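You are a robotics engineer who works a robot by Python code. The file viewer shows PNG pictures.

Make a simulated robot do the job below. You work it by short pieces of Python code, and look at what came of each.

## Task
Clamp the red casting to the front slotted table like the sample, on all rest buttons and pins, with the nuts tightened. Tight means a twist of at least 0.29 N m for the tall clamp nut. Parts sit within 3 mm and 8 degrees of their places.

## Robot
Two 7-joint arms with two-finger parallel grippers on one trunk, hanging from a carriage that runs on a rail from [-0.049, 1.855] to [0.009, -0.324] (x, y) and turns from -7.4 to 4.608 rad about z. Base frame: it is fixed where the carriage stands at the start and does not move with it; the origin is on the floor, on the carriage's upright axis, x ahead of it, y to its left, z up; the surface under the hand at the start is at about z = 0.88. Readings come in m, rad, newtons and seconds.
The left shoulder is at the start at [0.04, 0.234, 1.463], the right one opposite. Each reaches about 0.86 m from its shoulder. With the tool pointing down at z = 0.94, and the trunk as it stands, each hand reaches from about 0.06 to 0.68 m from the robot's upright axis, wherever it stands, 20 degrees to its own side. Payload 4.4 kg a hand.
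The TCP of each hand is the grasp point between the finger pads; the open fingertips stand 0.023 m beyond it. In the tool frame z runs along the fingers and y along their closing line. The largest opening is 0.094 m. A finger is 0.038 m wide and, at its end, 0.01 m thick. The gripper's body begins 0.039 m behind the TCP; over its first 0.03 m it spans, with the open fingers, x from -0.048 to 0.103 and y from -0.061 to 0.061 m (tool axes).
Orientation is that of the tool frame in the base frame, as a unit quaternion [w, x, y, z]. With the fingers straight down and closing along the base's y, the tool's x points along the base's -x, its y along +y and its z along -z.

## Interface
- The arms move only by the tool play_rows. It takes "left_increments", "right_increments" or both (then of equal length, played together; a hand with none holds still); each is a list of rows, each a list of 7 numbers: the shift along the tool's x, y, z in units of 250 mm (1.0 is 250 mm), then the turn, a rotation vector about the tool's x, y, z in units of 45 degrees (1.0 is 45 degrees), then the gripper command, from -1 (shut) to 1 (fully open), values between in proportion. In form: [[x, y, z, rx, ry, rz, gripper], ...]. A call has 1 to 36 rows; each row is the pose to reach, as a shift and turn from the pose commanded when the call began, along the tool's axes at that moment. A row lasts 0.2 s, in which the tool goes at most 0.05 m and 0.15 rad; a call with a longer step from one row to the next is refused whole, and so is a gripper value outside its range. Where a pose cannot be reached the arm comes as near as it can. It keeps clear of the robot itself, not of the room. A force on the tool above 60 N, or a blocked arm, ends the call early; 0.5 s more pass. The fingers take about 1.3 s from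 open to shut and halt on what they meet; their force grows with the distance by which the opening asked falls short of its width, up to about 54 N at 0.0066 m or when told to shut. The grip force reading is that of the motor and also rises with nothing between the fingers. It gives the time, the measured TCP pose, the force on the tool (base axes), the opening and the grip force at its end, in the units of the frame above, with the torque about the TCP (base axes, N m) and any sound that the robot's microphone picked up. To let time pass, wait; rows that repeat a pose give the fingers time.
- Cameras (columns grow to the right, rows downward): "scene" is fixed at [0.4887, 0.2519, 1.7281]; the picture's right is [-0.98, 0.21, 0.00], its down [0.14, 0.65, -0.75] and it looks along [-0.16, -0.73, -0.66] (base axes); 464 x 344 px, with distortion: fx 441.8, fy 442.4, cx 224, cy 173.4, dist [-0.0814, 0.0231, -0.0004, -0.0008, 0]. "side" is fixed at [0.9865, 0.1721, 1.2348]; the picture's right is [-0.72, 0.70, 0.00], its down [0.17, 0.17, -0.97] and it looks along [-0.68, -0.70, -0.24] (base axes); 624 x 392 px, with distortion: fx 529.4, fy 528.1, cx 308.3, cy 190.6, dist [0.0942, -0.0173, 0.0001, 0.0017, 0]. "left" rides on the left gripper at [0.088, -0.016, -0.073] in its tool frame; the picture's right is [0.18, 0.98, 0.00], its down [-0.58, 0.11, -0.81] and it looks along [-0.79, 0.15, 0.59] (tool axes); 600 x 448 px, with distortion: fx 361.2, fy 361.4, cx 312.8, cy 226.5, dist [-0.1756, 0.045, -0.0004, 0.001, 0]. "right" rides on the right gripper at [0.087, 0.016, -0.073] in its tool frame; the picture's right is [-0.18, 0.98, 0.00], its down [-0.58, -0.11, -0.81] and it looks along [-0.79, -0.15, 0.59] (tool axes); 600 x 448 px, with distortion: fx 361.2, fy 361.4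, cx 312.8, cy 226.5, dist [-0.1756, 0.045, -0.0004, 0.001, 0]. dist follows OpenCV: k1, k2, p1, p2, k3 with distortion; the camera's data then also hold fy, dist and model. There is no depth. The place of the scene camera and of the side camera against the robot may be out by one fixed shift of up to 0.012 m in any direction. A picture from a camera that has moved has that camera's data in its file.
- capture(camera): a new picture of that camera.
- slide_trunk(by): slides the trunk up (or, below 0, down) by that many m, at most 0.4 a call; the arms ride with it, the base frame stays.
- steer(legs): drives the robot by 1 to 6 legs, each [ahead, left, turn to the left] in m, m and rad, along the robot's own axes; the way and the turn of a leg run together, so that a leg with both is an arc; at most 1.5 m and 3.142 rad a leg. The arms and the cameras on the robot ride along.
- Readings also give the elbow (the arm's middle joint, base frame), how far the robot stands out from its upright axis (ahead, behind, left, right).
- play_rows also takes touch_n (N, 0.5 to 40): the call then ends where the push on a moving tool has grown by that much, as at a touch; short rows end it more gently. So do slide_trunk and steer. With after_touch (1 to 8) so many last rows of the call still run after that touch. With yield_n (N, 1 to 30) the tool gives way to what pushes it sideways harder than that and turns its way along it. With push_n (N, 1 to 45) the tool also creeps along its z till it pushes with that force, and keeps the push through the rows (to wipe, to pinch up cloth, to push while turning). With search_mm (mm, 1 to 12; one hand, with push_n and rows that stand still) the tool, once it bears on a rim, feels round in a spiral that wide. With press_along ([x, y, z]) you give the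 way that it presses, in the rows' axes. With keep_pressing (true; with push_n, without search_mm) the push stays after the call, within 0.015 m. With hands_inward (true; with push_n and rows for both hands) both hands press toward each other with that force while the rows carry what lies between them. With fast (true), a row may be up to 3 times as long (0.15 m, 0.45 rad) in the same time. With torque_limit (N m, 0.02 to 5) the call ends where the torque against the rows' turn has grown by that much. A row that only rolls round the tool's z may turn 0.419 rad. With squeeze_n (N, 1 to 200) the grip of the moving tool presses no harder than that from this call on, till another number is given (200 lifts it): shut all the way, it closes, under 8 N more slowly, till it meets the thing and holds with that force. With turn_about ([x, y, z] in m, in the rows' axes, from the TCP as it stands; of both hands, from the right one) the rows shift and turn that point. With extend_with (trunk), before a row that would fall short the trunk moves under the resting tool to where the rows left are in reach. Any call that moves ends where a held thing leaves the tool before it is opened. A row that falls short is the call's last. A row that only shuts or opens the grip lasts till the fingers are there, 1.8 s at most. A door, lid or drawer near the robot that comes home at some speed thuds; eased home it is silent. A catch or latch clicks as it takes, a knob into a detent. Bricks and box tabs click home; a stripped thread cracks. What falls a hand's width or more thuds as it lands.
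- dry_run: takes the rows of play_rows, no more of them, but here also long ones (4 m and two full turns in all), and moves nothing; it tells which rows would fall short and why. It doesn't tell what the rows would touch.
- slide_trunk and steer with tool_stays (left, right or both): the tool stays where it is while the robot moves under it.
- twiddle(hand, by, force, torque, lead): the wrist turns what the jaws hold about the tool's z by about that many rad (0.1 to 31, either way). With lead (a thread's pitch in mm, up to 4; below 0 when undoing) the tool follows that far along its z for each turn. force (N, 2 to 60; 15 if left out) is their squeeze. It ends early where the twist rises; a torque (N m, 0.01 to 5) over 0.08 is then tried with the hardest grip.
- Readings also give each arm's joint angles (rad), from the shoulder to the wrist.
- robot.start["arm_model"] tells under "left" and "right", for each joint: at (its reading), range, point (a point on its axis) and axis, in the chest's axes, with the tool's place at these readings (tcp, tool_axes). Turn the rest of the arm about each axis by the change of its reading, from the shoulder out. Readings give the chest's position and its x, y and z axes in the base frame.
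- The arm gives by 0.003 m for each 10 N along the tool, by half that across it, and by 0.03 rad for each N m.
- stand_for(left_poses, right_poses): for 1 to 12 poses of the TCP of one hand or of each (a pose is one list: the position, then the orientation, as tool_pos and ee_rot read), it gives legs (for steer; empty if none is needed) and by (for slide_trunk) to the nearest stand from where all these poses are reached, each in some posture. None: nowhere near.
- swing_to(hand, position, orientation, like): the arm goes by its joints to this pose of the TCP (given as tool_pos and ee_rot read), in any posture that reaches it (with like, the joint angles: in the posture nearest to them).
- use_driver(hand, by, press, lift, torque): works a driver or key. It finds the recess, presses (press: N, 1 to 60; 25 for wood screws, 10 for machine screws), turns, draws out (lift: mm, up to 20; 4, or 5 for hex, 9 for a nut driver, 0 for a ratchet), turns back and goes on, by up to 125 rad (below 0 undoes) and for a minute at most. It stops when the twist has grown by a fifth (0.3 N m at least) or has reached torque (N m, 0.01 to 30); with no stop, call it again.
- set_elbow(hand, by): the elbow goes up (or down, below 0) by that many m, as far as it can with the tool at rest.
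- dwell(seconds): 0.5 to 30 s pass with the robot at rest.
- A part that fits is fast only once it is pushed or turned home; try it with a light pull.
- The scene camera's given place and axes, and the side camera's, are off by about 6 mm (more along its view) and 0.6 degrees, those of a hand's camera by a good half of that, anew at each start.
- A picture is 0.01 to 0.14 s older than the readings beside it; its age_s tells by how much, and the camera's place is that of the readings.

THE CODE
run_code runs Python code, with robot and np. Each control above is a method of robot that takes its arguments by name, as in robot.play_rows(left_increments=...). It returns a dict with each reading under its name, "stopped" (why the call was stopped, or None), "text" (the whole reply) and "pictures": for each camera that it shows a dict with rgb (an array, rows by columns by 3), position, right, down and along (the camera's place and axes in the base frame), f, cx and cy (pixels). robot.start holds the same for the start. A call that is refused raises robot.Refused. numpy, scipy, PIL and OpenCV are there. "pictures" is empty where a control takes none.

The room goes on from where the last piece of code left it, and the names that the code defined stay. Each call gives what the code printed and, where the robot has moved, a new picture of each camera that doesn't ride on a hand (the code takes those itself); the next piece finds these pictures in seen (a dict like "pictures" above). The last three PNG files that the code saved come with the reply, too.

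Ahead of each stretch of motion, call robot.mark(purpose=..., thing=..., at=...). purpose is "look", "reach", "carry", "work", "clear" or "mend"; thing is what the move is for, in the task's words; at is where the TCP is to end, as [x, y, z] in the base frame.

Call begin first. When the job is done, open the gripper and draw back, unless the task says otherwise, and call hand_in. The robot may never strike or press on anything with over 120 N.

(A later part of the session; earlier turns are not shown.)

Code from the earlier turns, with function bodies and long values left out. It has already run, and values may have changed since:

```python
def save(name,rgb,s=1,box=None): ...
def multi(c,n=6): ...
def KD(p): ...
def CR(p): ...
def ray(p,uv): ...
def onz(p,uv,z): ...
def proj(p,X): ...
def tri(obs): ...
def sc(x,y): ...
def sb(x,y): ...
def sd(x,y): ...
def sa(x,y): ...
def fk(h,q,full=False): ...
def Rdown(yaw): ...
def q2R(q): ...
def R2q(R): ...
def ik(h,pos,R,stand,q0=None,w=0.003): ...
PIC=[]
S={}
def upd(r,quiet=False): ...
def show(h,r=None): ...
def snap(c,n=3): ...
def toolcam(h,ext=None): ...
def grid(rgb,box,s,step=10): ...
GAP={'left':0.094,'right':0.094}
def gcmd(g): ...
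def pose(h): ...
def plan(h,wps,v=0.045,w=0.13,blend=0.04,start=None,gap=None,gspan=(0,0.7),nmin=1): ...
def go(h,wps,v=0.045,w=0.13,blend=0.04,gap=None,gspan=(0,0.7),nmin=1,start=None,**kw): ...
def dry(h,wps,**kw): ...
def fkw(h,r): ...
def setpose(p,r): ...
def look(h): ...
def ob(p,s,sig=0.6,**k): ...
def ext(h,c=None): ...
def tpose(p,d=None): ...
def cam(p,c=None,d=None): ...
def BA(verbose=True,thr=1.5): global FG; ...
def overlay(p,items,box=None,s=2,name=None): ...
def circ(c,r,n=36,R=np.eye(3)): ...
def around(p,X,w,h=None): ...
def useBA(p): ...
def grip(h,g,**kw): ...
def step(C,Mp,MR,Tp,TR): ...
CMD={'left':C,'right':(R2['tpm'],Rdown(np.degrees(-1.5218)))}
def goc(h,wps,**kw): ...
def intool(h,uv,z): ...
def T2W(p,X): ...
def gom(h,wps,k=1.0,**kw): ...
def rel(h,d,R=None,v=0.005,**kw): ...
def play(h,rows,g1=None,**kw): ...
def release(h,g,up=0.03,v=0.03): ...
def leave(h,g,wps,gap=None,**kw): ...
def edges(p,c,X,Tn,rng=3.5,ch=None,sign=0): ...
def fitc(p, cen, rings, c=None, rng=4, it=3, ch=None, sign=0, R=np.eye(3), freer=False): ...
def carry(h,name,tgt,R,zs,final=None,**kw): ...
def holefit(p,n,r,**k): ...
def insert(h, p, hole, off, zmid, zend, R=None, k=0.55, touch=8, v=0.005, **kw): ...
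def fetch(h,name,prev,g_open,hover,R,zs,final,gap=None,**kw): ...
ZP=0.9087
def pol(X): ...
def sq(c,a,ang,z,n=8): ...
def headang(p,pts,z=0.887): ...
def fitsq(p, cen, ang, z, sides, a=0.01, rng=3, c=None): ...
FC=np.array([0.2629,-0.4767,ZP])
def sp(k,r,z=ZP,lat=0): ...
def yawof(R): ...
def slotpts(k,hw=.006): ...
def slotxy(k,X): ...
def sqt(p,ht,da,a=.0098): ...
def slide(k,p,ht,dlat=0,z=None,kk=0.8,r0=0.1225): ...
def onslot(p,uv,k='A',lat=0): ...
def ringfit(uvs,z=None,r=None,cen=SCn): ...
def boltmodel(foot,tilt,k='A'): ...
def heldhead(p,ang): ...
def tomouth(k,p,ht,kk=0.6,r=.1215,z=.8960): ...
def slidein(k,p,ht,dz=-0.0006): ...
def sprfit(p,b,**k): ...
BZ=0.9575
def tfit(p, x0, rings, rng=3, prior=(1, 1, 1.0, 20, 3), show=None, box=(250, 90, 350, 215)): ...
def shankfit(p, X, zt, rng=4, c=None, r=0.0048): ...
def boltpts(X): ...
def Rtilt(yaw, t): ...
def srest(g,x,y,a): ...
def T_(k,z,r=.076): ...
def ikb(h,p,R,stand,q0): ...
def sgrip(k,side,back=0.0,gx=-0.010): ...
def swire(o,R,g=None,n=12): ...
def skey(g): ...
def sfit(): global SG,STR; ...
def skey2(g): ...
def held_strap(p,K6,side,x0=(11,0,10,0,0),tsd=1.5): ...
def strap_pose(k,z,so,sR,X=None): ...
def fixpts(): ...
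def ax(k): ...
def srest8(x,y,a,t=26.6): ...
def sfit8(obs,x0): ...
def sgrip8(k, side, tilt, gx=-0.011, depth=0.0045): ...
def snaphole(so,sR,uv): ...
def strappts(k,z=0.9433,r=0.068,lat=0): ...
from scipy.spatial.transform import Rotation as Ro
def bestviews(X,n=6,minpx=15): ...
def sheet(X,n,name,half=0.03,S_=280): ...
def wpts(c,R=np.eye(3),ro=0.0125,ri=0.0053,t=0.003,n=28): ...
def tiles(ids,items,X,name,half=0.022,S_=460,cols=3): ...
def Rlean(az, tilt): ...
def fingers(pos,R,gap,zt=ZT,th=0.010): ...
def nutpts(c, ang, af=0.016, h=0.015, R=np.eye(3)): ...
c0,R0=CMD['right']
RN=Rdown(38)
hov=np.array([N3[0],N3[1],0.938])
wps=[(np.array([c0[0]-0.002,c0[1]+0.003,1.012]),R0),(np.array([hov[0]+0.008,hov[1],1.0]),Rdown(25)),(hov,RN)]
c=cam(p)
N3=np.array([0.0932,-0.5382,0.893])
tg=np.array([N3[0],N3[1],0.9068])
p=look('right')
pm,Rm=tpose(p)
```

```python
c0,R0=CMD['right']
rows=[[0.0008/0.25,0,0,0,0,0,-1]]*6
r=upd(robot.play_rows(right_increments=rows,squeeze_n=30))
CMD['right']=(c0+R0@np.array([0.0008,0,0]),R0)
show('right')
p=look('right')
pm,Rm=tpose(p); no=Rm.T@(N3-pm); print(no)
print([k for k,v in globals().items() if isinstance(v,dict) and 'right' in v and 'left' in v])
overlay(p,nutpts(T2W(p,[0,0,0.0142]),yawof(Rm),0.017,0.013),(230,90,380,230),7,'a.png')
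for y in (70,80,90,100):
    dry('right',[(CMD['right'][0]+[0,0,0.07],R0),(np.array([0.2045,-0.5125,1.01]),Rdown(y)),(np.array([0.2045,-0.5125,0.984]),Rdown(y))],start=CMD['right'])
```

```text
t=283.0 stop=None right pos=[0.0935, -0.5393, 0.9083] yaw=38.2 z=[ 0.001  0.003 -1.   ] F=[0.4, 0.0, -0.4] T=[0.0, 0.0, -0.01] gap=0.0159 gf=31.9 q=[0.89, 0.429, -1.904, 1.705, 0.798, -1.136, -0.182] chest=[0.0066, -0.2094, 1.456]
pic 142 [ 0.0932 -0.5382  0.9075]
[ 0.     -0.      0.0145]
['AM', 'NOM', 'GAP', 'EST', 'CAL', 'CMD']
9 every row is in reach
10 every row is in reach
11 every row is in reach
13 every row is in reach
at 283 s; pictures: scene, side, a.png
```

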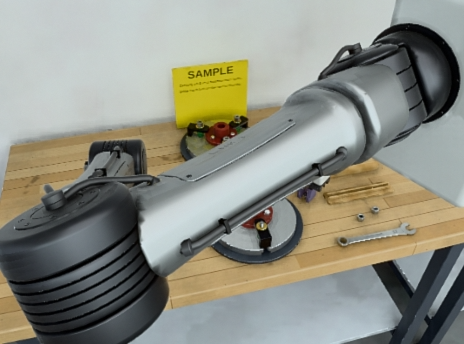

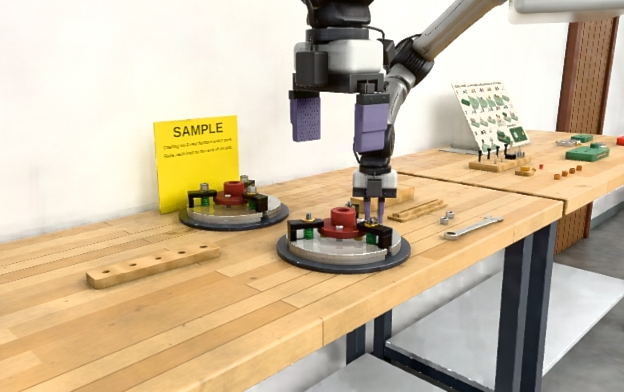

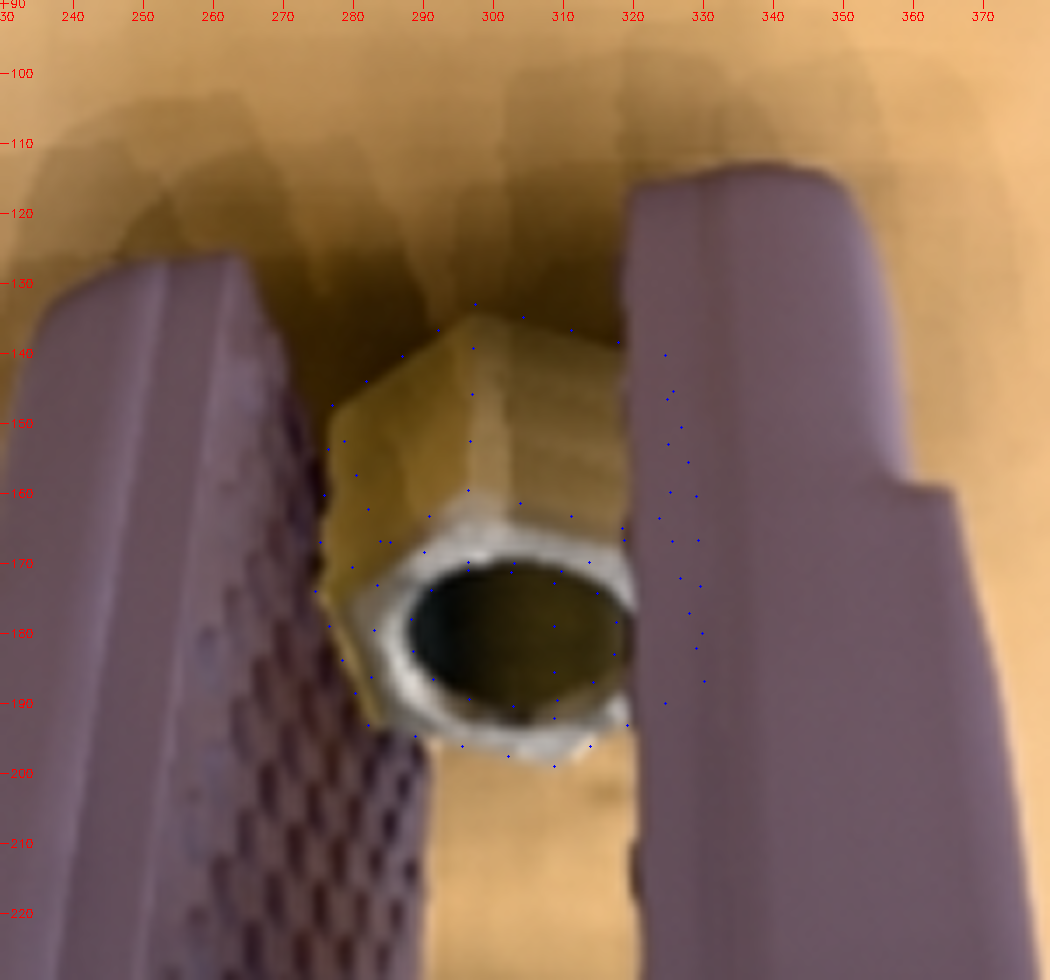

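```python
print(GAP); GAP['right']=0.0
nb=np.array([-0.0002,0,0.0273])
RN=Rdown(85)
btC=np.array([0.2046,-0.5126,BZ])
tg=btC+[0,0,0.016]-RN@nb
robot.mark(purpose='carry',thing='tall clamp nut',at=(btC-RN@nb).tolist())
c0,R0=CMD['right']
goc('right',[(c0+[0,0,0.06],R0),(np.array([0.13,-0.53,1.012]),Rdown(62)),(tg+[-0.01,-0.002,0.009],RN),(tg,RN)],blend=0.02,v=0.035)
p=look('right')
pm,Rm=tpose(p)
overlay(p,[circ(btC,0.0042,16),circ(btC-[0,0,0.0118],0.012,24)]+nutpts(T2W(p,[-0.0002,0,0.0142]),yawof(Rm),0.0165,0.013),(230,60,380,210),7,'a.png')
print([l for l in S['text'].split('\n') if 'allow' in l])
```

```text
{'left': 0.094, 'right': 0.03}
t=285.6 stop=None right pos=[0.2052, -0.5119, 1.0017] yaw=84.9 z=[-0.001 -0.001 -1.   ] F=[-0.5, -0.6, -0.4] T=[0.0, 0.0, -0.03] gap=0.0159 gf=31.8 q=[1.133, 0.166, -1.941, 1.696, 1.056, -1.23, -0.859] chest=[0.0066, -0.2093, 1.4565]
    err [0.0006 0.0009 0.0009] [-0.001  0.001 -0.002]
pic 143 [ 0.2052 -0.5118  1.0019]
["right joints allow a turn about the tool's z of: [4.887, -2.269]"]
at 286 s; pictures: scene, side, a.png
```

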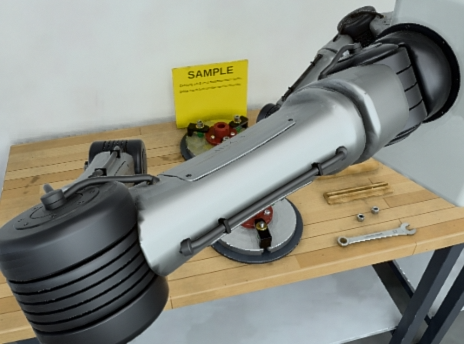

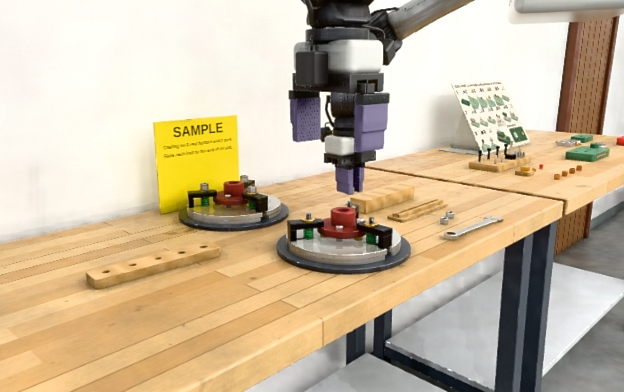

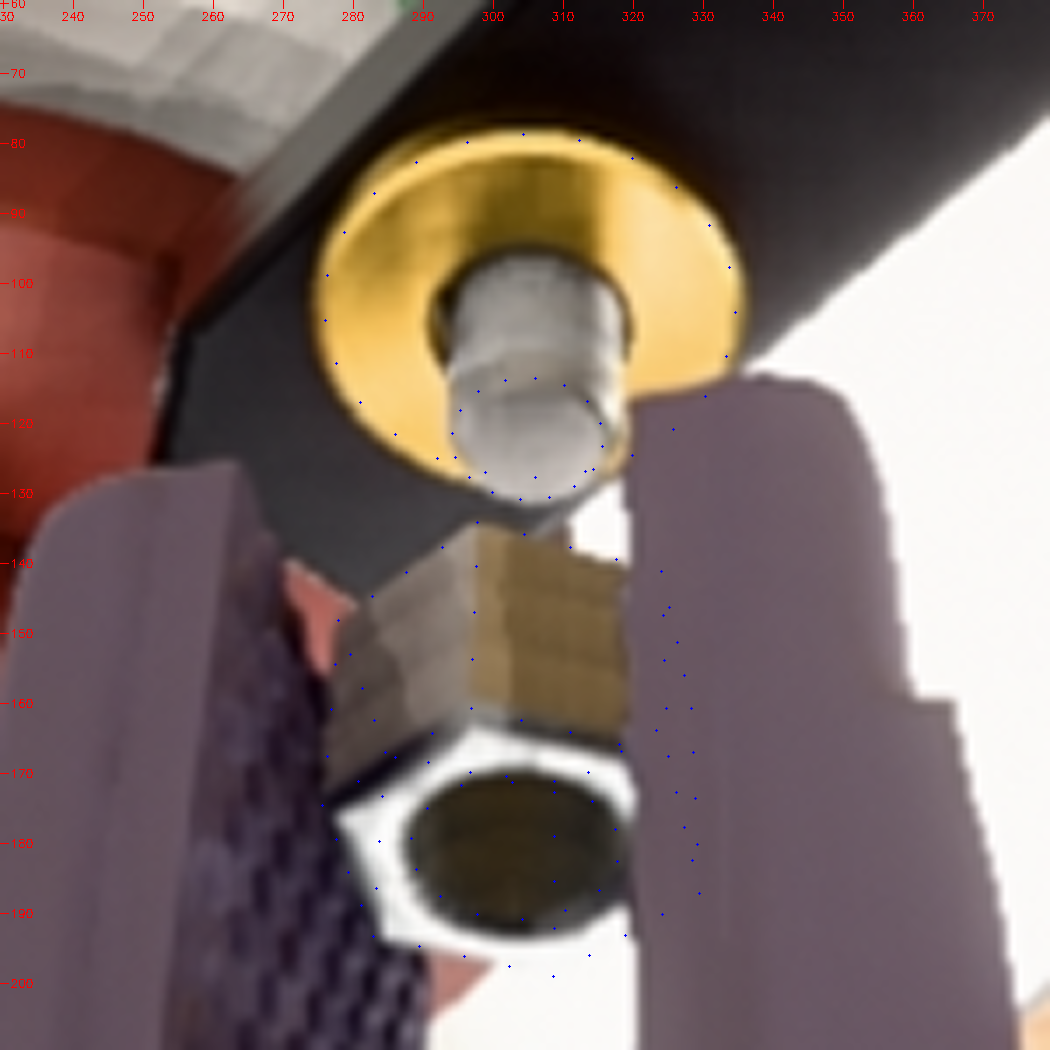

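```python
c=cam(p)
btC=np.array(onz(c,(305.5,123.0),BZ)); print(btC,slotxy('C',btC))
RN=CMD['right'][1]
tg=btC+[0,0,0.003]-RN@nb
gom('right',[(tg+[0,0,0.005],None),(tg,None)],k=0.4,v=0.007,blend=0.002)
p=look('right')
pm,Rm=tpose(p)
print(T2W(p,nb)-btC, np.array(S['right_tool_pos'])+Rm@nb-btC)
overlay(p,[circ(btC,0.0042,16),circ(btC-[0,0,0.0118],0.012,24),circ(btC-[0,0,0.0118],0.0049,16)],(230,60,380,210),7,'a.png')
```

```text
[ 0.2045 -0.5122  0.9575] [ 0.0684 -0.0001  0.9575]
t=286.8 stop=None right pos=[0.2034, -0.5114, 0.9892] yaw=84.9 z=[-0.001 -0.001 -1.   ] F=[0.4, 0.0, -0.6] T=[0.0, 0.0, 0.03] gap=0.0159 gf=31.6 q=[1.112, 0.164, -1.951, 1.672, 1.038, -1.211, -0.866] chest=[0.0066, -0.2094, 1.4564]
    err [-0.0008  0.0014  0.0018] [-0.001  0.001 -0.002]
pic 144 [ 0.2031 -0.5115  0.9884]
[-0.0014  0.0009  0.0036] [-0.0011  0.001   0.0044]
at 287 s; pictures: scene, side, a.png
```

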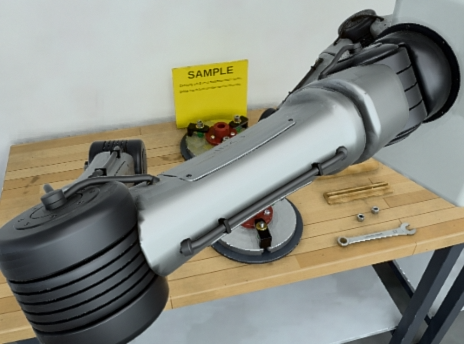

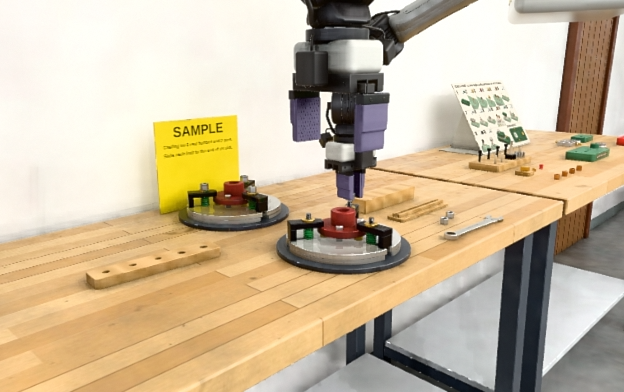

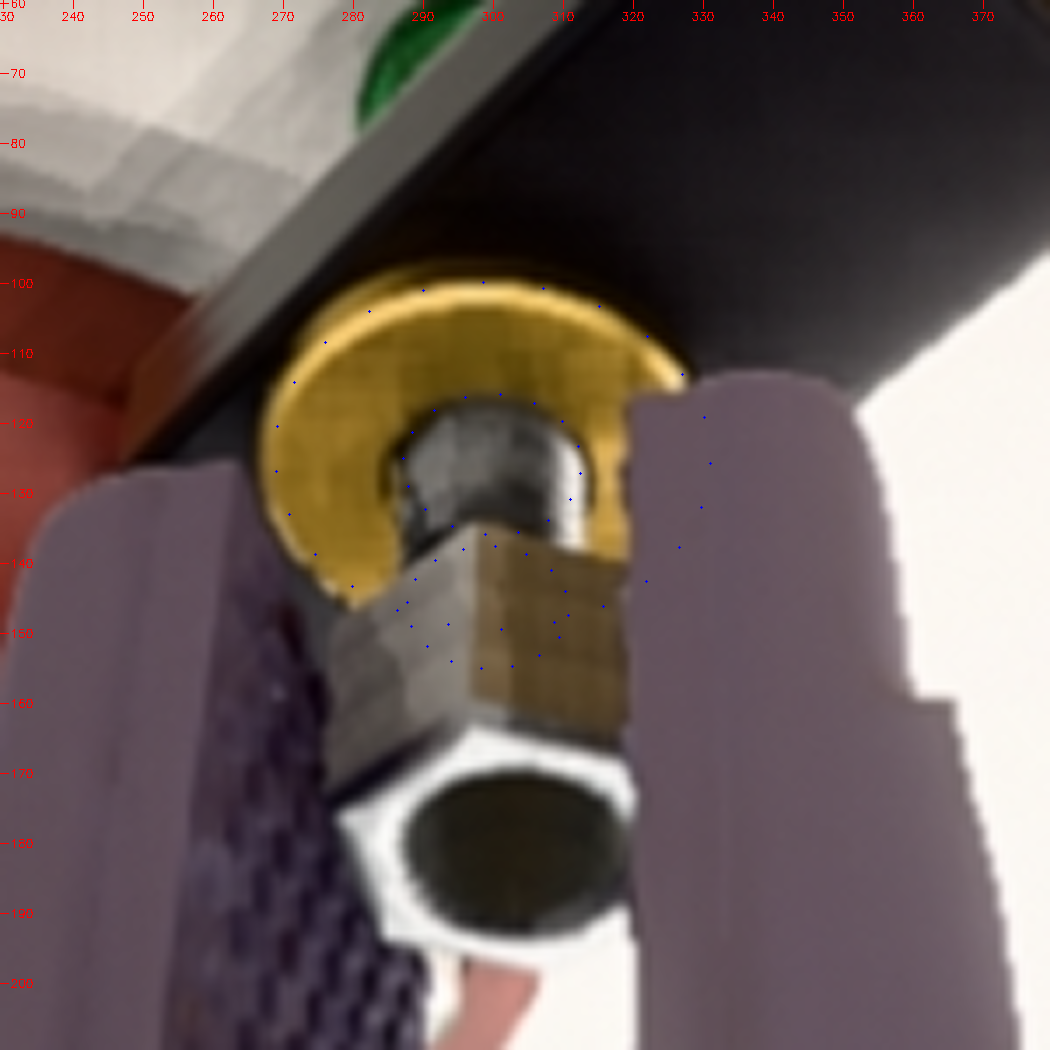

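```python
c0=CMD['right'][0].copy()
d=np.array([0.0012,-0.0007,0])
goc('right',[(c0+d+[0,0,-0.001],None),(c0+d+[0,0,-0.010],None)],v=0.002,blend=0.0005,touch_n=3)
p=look('right')
pm,Rm=tpose(p)
print(T2W(p,nb)-btC, np.array(S['right_tool_pos'])+Rm@nb-btC)
overlay(p,[circ(btC-[0,0,0.0118],0.012,24),circ(btC-[0,0,0.0118],0.0049,16)],(230,60,380,210),7,'a.png')
```

```text
t=288.5 stop=None right pos=[0.2041, -0.5136, 0.9787] yaw=84.9 z=[-0.004  0.002 -1.   ] F=[-0.1, 0.6, -0.1] T=[0.04, 0.02, -0.03] gap=0.0159 gf=32.5 q=[1.098, 0.159, -1.955, 1.641, 1.035, -1.197, -0.883] chest=[0.0066, -0.2093, 1.4564]
    err [-0.0013 -0.0001  0.0013] [ 0.002  0.004 -0.002]
pic 145 [ 0.204  -0.5137  0.9791]
[-0.0005 -0.0013 -0.0057] [-0.0004 -0.0012 -0.0061]
at 289 s; pictures: scene, side, a.png
```

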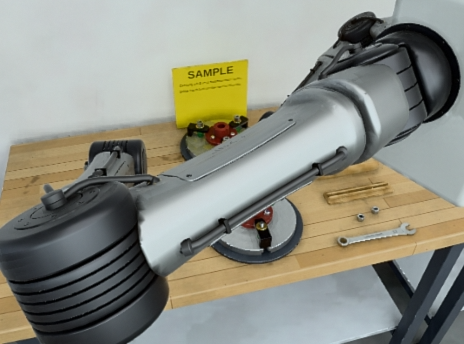

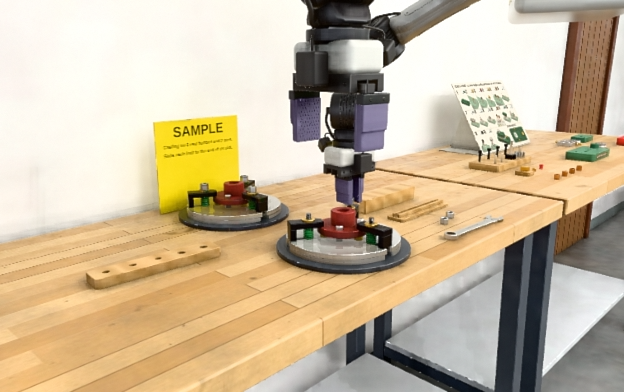

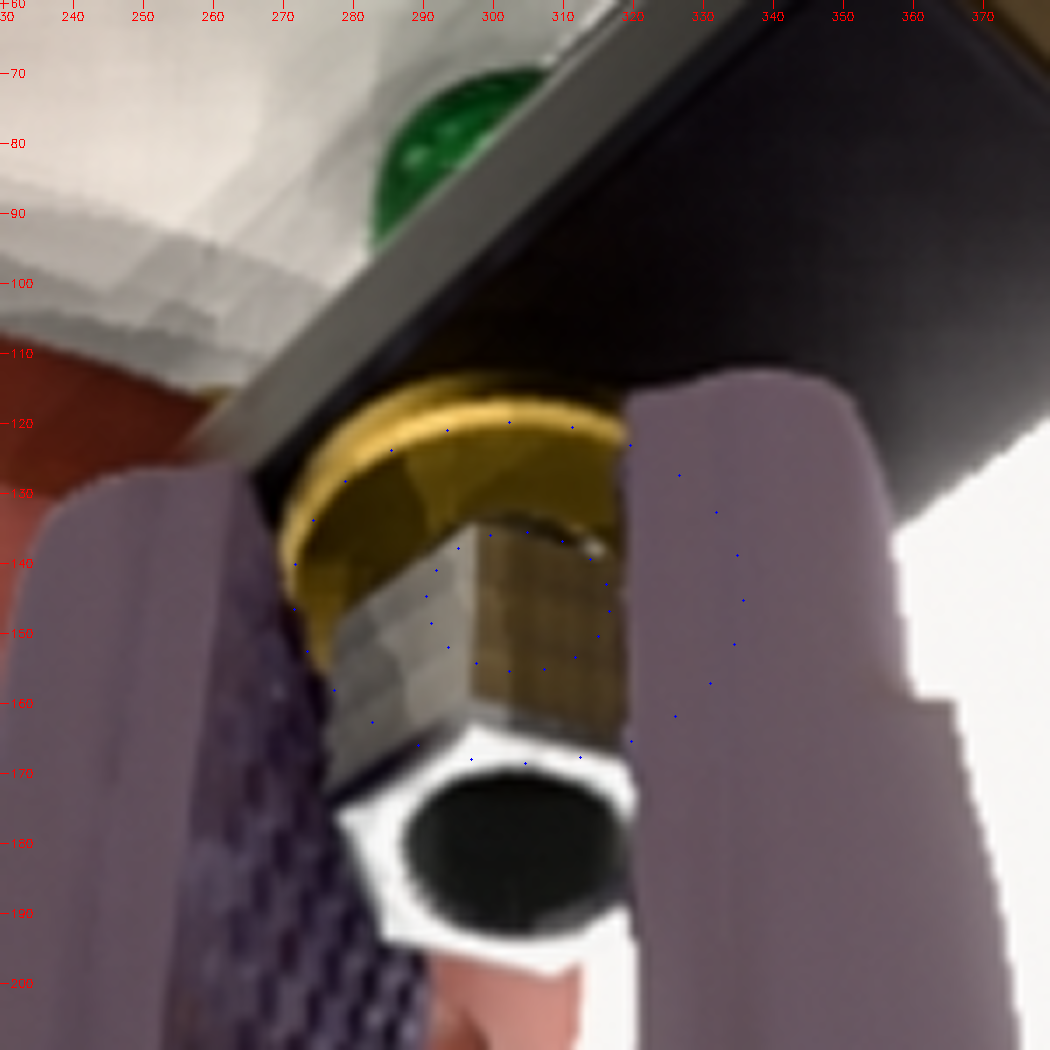

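```python
c0=CMD['right'][0].copy()
d=np.array([0.0004,0.0009,0])
goc('right',[(c0+d+[0,0,-0.0015],None),(c0+d+[0,0,-0.0065],None)],v=0.002,blend=0.0005,touch_n=3)
p=look('right')
pm,Rm=tpose(p)
print(T2W(p,nb)-btC, np.array(S['right_tool_pos'])+Rm@nb-btC)
overlay(p,[circ(btC-[0,0,0.0118],0.012,24),circ(btC-[0,0,0.0118],0.0049,16)],(230,60,380,210),7,'a.png')
```

```text
t=289.4 stop=stopped in row 2 (right hand): the force on the tool changed by as much as was asked; the commanded pose now lies on the row's line, as far along as the tool got right pos=[0.2041, -0.5134, 0.9787] yaw=84.9 z=[-0.001 -0.001 -1.   ] F=[-0.4, 0.7, 1.1] T=[0.03, 0.0, -0.02] gap=0.0159 gf=31.9 q=[1.098, 0.159, -1.955, 1.641, 1.033, -1.197, -0.881] chest=[0.0066, -0.2094, 1.4564]
    err [-0.001   0.0007  0.0002] [-0.001  0.001 -0.002]
pic 146 [ 0.2041 -0.5137  0.9791]
[-0.0004 -0.0013 -0.0057] [-0.0004 -0.001  -0.0061]
at 289 s; pictures: scene, side, a.png
```

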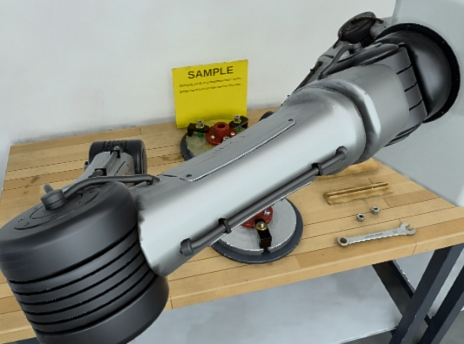

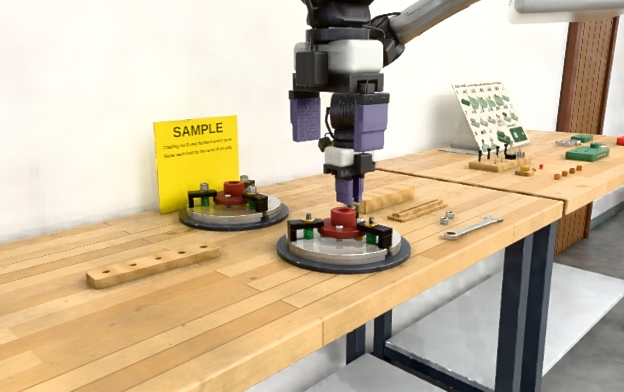

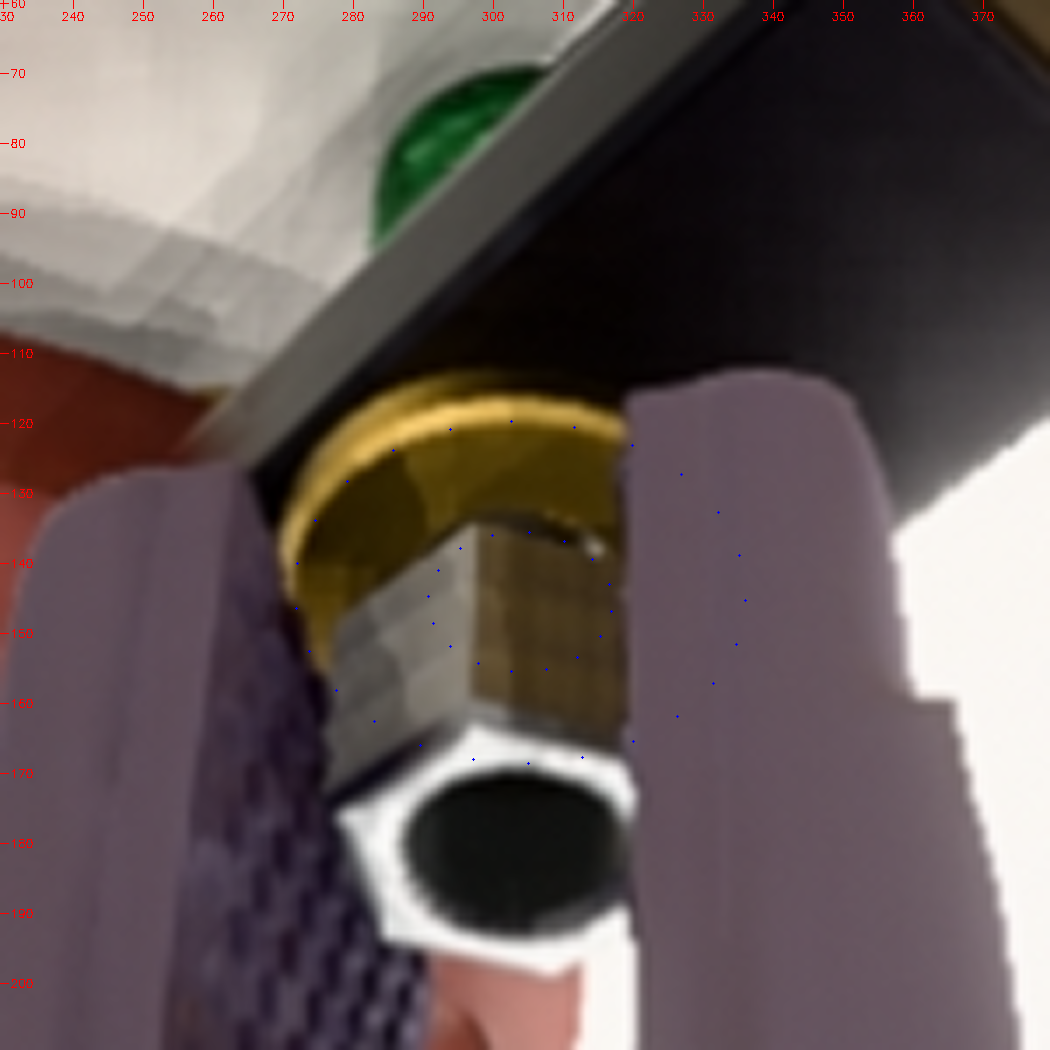

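```python
def rollrows(d_world,ang,h='right',step=0.40,g=-1):
    c0,R0=CMD[h]; d=list(R0.T@np.array(d_world)/0.25)
    rows=[d+[0,0,0.05/(np.pi/4),g]]
    n=int(np.ceil((ang-0.05)/step))
    for i in range(1,n+1): rows.append(d+[0,0,(0.05+(ang-0.05)*i/n)/(np.pi/4),g])
    return rows
def rebase(h='right',off=(0,0,0)):
    q=S[h+'_ee_rot']; R=Ro.from_quat([q[1],q[2],q[3],q[0]]).as_matrix()
    CMD[h]=(np.array(S[h+'_tool_pos'])+np.array(off),Rdown(yawof(R)))
print(CMD['right'])
ang=np.radians(240)
rows=rollrows([0,0.0014,0],ang)
dr=robot.dry_run(right_increments=rows); print(dr['text'])
if 'every row' in dr['text']:
    robot.mark(purpose='work',thing='tall clamp nut',at=[0.2048,-0.5124,0.973])
    c0,R0=CMD['right']
    r=upd(robot.play_rows(right_increments=rows,push_n=3,torque_limit=0.2))
    show('right'); print([l for l in S['text'].split('\n') if 'allow' in l or 'sound' in l or 'heard' in l])
    p=look('right'); print(T2W(p,nb)-btC)
    overlay(p,[circ(btC-[0,0,0.0118],0.012,24)],(230,60,380,210),7,'a.png')
```

```text
(array([ 0.2051, -0.5141,  0.9785]), array([[-0.0872, -0.9962,  0.    ],
       [-0.9962,  0.0872,  0.    ],
       [-0.    ,  0.    , -1.    ]]))
every row is in reach
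t=292.5 stop=None right pos=[0.2056, -0.5131, 0.9777] yaw=-155.3 z=[ 0.001 -0.006 -1.   ] F=[0.8, 0.4, 2.8] T=[0.03, -0.02, 0.01] gap=0.0159 gf=32.0 q=[0.305, 0.056, -0.944, 1.642, 0.279, -1.77, 2.602] chest=[0.0067, -0.2095, 1.4565]
["right joints allow a turn about the tool's z of: [0.698, -6.283]"]
pic 147 [ 0.2051 -0.5128  0.9781]
[ 0.0005 -0.0008 -0.0067]
at 293 s; pictures: scene, side, a.png
```

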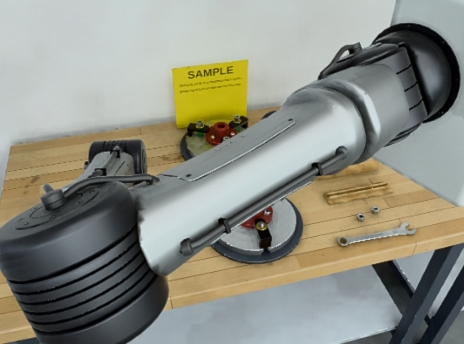

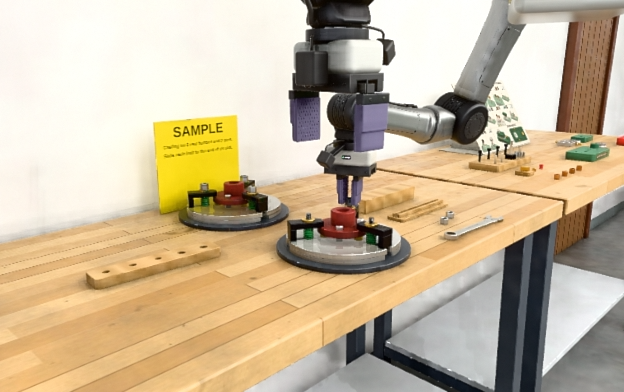

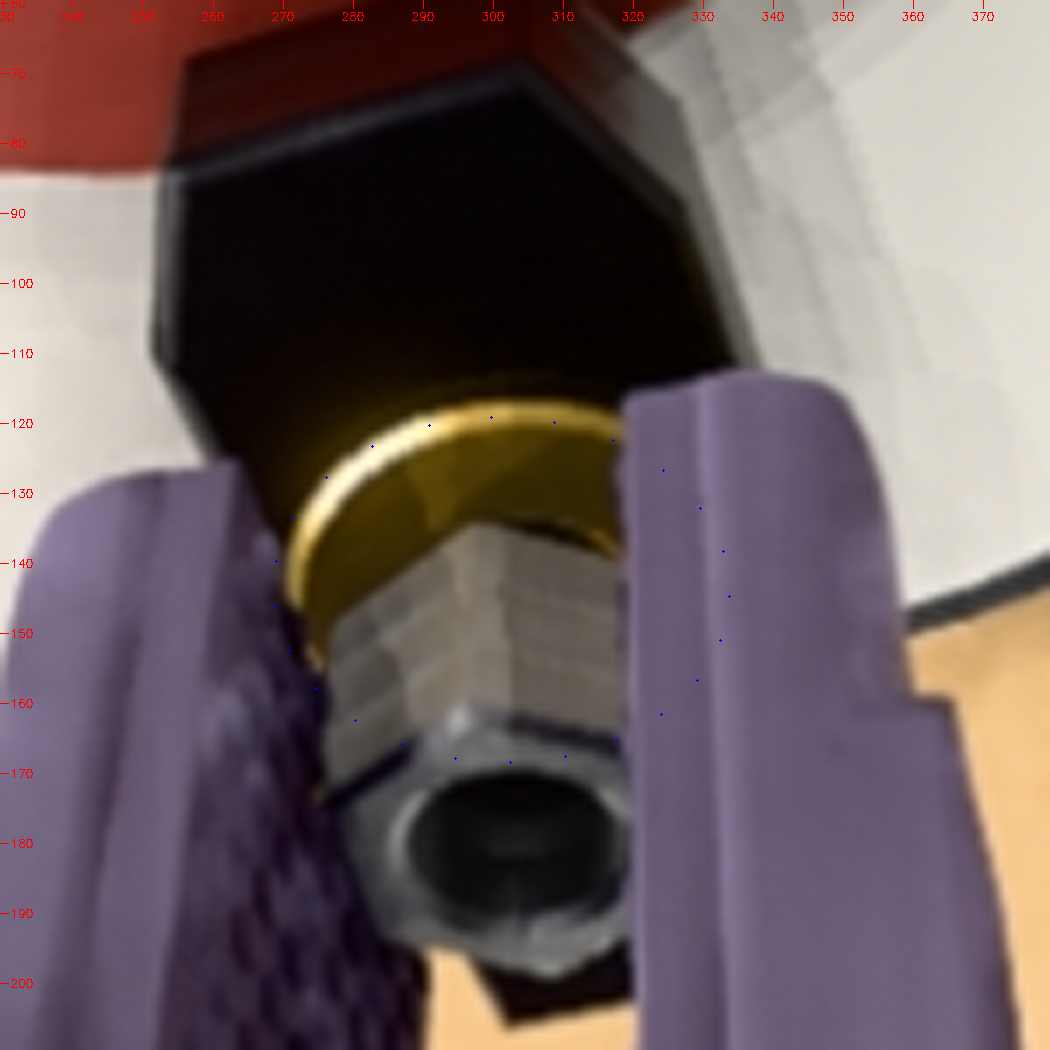

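```python
robot.mark(purpose='work',thing='tall clamp nut',at=[0.2050,-0.5126,0.9725])
r=upd(robot.twiddle(hand='right',by=31,force=15,torque=0.45,lead=1.5))
print(r['text'])
p=look('right'); print(T2W(p,nb)-btC)
overlay(p,[circ(btC-[0,0,0.0118],0.012,24)],(200,40,410,240),5,'a.png')
ps=snap('side',5)
overlay(ps,[],(280,160,410,270),9,'b.png')
```

```text
time: 370.1
left_tool_pos: [0.543, -0.238, 1.1637]
left_ee_rot: [0.001, 0.029, 1.0, 0.0]
left_contact_force: [1.7, -0.5, 0.9]
left_mean force: [-0.05, 0.05, -0.14]
left_wrist_torque: [-0.02, -0.02, -0.02]
left_finger_gap: 0.0937
left_grip_force: 0.0
left_joint angles: [0.941, 1.71, -1.457, 2.278, 1.285, -1.133, 1.66]
left_elbow: [0.5551, 0.0531, 1.4723]
right_tool_pos: [0.2032, -0.5134, 0.9743]
right_ee_rot: [0.003, -0.267, 0.964, -0.003]
right_contact_force: [0.2, -0.2, -0.9]
right_mean force: [0.46, 0.18, -0.01]
right_wrist_torque: [-0.03, 0.01, -0.01]
right_finger_gap: 0.0265
right_grip_force: 0.0
right_joint angles: [1.176, 0.119, -2.077, 1.637, 1.079, -1.089, 0.122]
right_elbow: [-0.0362, -0.6651, 1.2997]
trunk travel left (down, up): [-0.594, 0.176]
robot x, y, heading: [0.0052, -0.2097, -1.084]
stands out: [0.453, 0.094, 0.679, 0.321]
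chest position: [0.0066, -0.2094, 1.4564]
chest axes: [[0.4698, -0.8828, 0.0], [0.8828, 0.4698, 0.0], [0.0, 0.0, 1.0]]
fingers rolled: 18.727
strokes: 7
pic 148 [ 0.2027 -0.5135  0.9734]
[-0.0014 -0.0013 -0.0114]
at 370 s; pictures: scene, side, a.png, b.png
```

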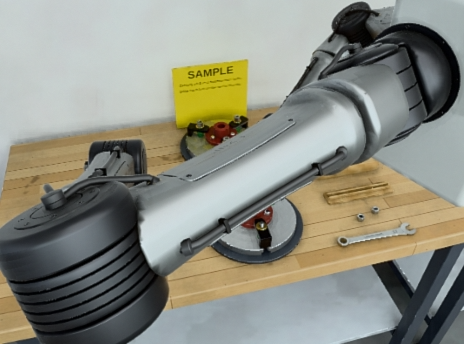

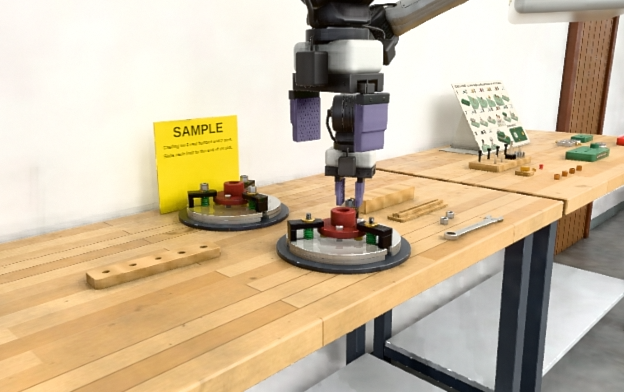

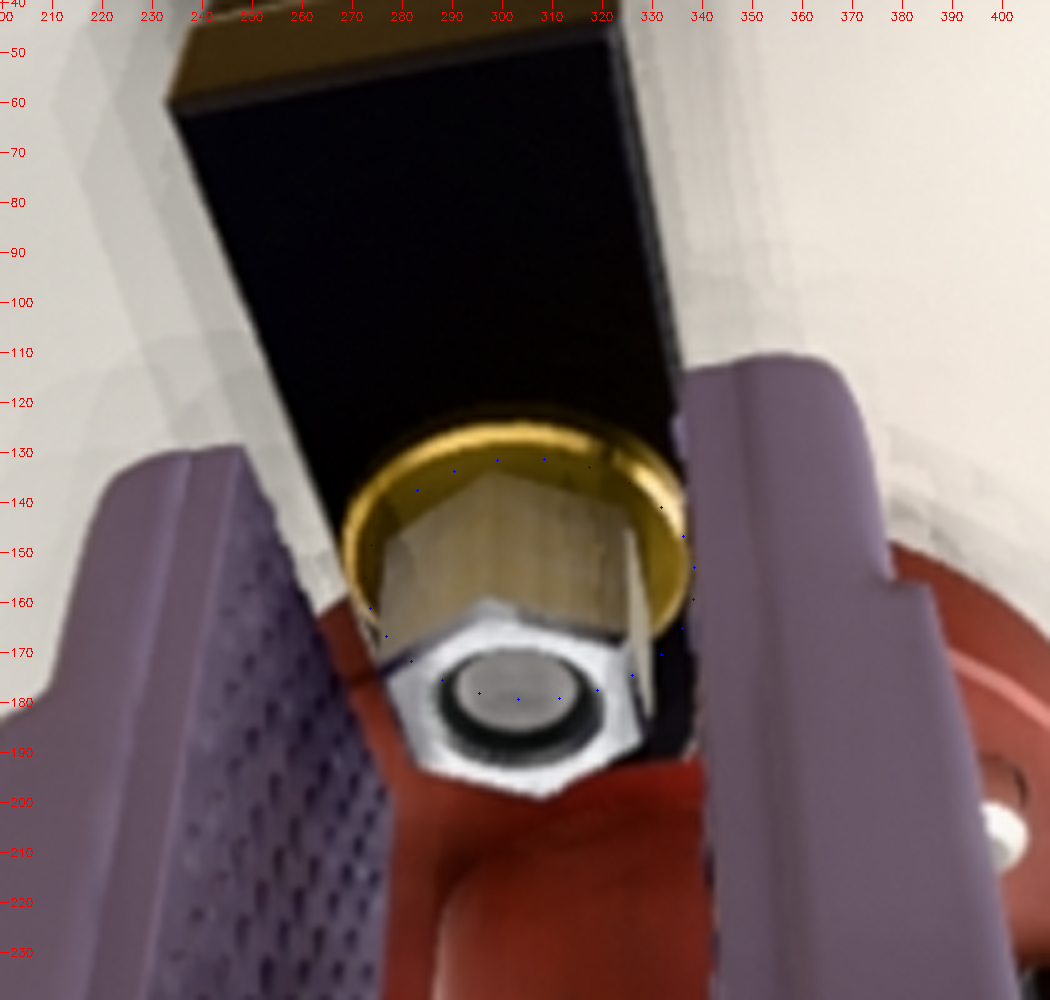

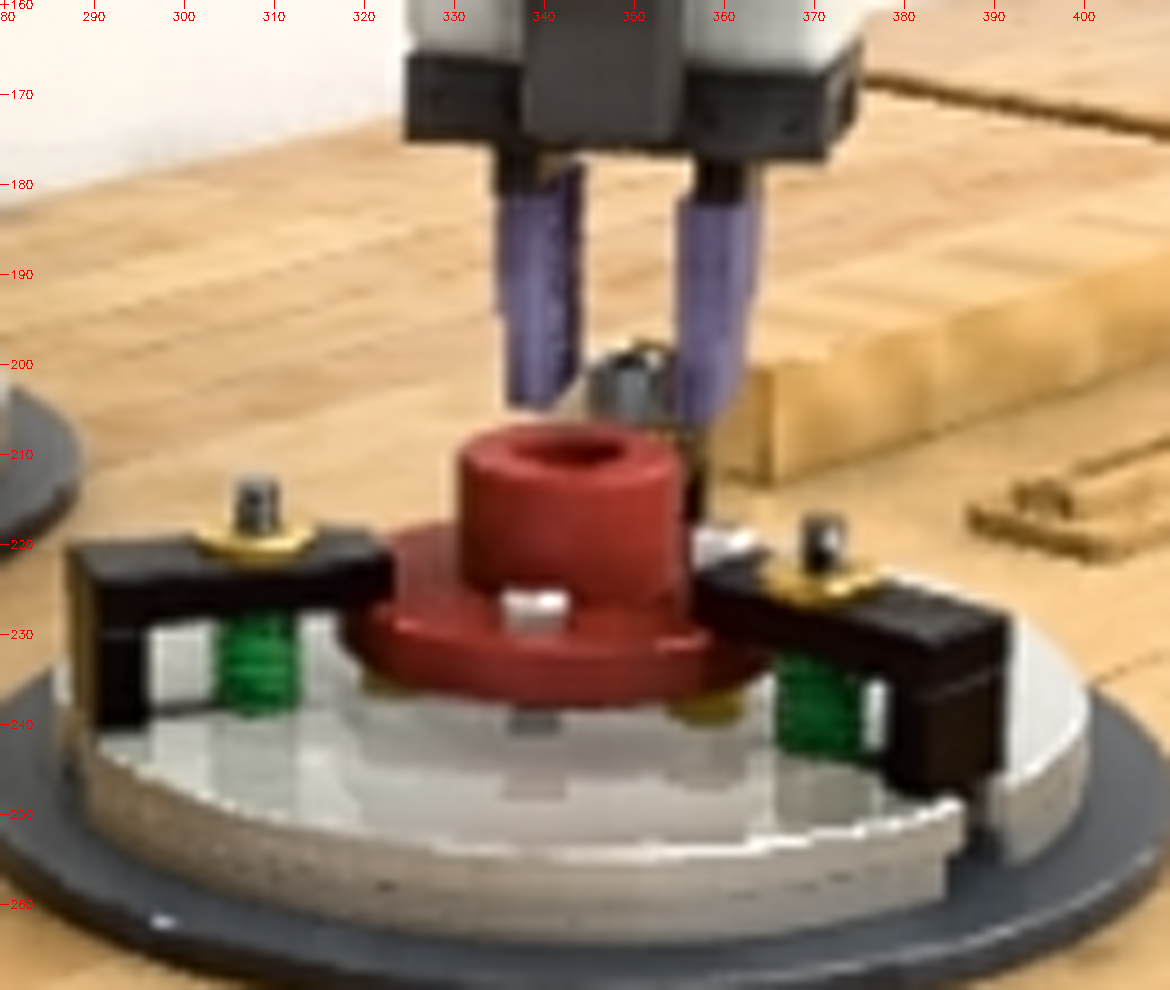

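```python
print({k:v for k,v in r.items() if k not in ('text','pictures') and not k.startswith('left')})
c=cam(p)
for z in (0.958,0.959,0.960): 
    X=np.array(onz(c,(303.7,180.8),z)); print(z,X.round(4),slotxy('C',X))
print('bolt tip',slotxy('C',np.array(onz(c,(302.5,177),BZ))))
print('TCP',slotxy('C',np.array(S['right_tool_pos'])),slotxy('C',p['tpm']))
print('heel corners',[slotxy('C',np.array(onz(c,uv,0.9427))) for uv in [(233,61),(323,45)]])
def casting():
    return [circ([*FC[:2],0.960],0.024,30),circ([*FC[:2],0.9315],0.05,50),circ([*FC[:2],ZP],0.110,90)]
overlay(p,casting()+[strappts('C',0.9427)],None,2,'a.png')
```

```text
{'stopped': None, 'time': 370.1, 'right_tool_pos': [0.2032, -0.5134, 0.9743], 'right_ee_rot': [0.003, -0.267, 0.964, -0.003], 'right_contact_force': [0.2, -0.2, -0.9], 'right_mean force': [0.46, 0.18, -0.01], 'right_wrist_torque': [-0.03, 0.01, -0.01], 'right_finger_gap': 0.0265, 'right_grip_force': 0.0, 'right_joint angles': [1.176, 0.119, -2.077, 1.637, 1.079, -1.089, 0.122], 'right_elbow': [-0.0362, -0.6651, 1.2997], 'trunk travel left (down, up)': [-0.594, 0.176], 'robot x, y, heading': [0.0052, -0.2097, -1.084], 'stands out': [0.453, 0.094, 0.679, 0.321], 'chest position': [0.0066, -0.2094, 1.4564], 'chest axes': [[0.4698, -0.8828, 0.0], [0.8828, 0.4698, 0.0], [0.0, 0.0, 1.0]], 'fingers rolled': 18.727, 'strokes': 7}
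0.958 [ 0.2041 -0.5129  0.958 ] [0.069  0.0002 0.958 ]
0.959 [ 0.203  -0.5132  0.959 ] [ 0.0701 -0.      0.959 ]
0.96 [ 0.202  -0.5135  0.96  ] [ 0.0712 -0.0003  0.96  ]
bolt tip [0.0704 0.0003 0.9575]
TCP [0.0701 0.0002 0.9743] [0.0706 0.     0.9734]
heel corners [array([0.1086, 0.0135, 0.9427]), array([ 0.108 , -0.0135,  0.9427])]
at 370 s; pictures: a.png
```

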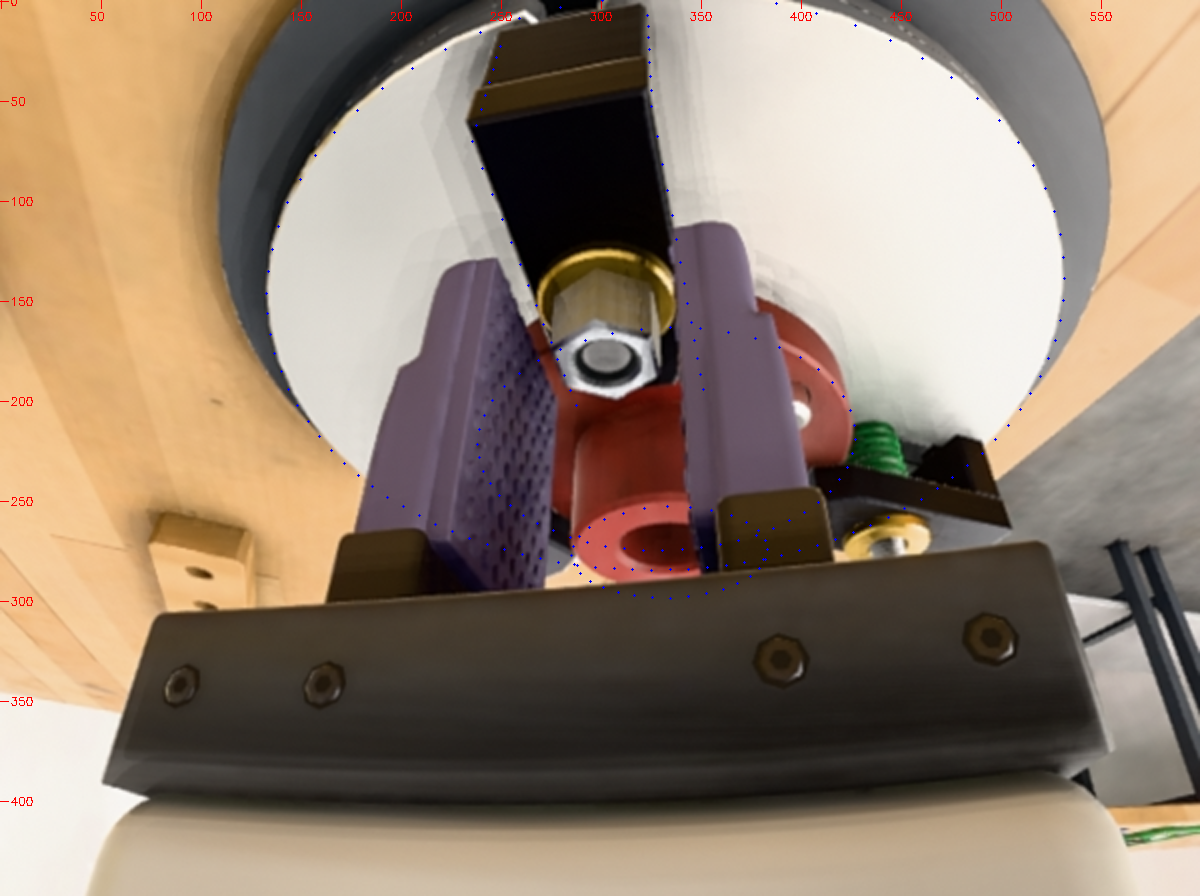

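```python
rebase('right'); GAP['right']=0.0265
robot.mark(purpose='mend',thing='T-bolt',at=[0.2050,-0.5121,0.974])
grip('right',0.0,squeeze_n=200)
er,el=ax('C'); c0=CMD['right'][0].copy()
goc('right',[(c0-0.0042*np.array(er),None)],v=0.0007,touch_n=5)
p=look('right'); c=cam(p)
print('TCP',slotxy('C',np.array(S['right_tool_pos'])),slotxy('C',p['tpm']))
overlay(p,[circ(sp('C',.068,0.9457),0.012,24),strappts('C',0.9427)],(200,20,410,220),5,'a.png')
print([l for l in S['text'].split('\n') if 'allow' in l])
```

```text
t=370.9 stop=None right pos=[0.2032, -0.5134, 0.9743] yaw=31.0 z=[ 0.007 -0.004 -1.   ] F=[0.4, 0.3, 0.4] T=[0.0, 0.0, 0.01] gap=0.0159 gf=54.1 q=[1.176, 0.119, -2.077, 1.637, 1.079, -1.089, 0.122] chest=[0.0066, -0.2094, 1.4564]
    err [0. 0. 0.] [-0.004 -0.007 -0.   ]
t=373.1 stop=stopped in row 8 (right hand): the force on the tool changed by as much as was asked; the commanded pose now lies on the row's line, as far along as the tool got right pos=[0.2037, -0.5132, 0.9743] yaw=31.0 z=[-0.001 -0.004 -1.   ] F=[-3.1, -0.5, -0.1] T=[0.0, -0.04, 0.02] gap=0.0159 gf=54.0 q=[1.176, 0.113, -2.075, 1.632, 1.084, -1.096, 0.12] chest=[0.0063, -0.2095, 1.4564]
    err [ 0.     -0.0001  0.    ] [-0.004  0.001 -0.   ]
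pic 150 [ 0.2037 -0.5128  0.9739]
TCP [0.0695 0.0003 0.9743] [ 0.0693 -0.0001  0.9739]
["right joints allow a turn about the tool's z of: [4.014, -3.316]"]
at 373 s; pictures: scene, side, a.png
```

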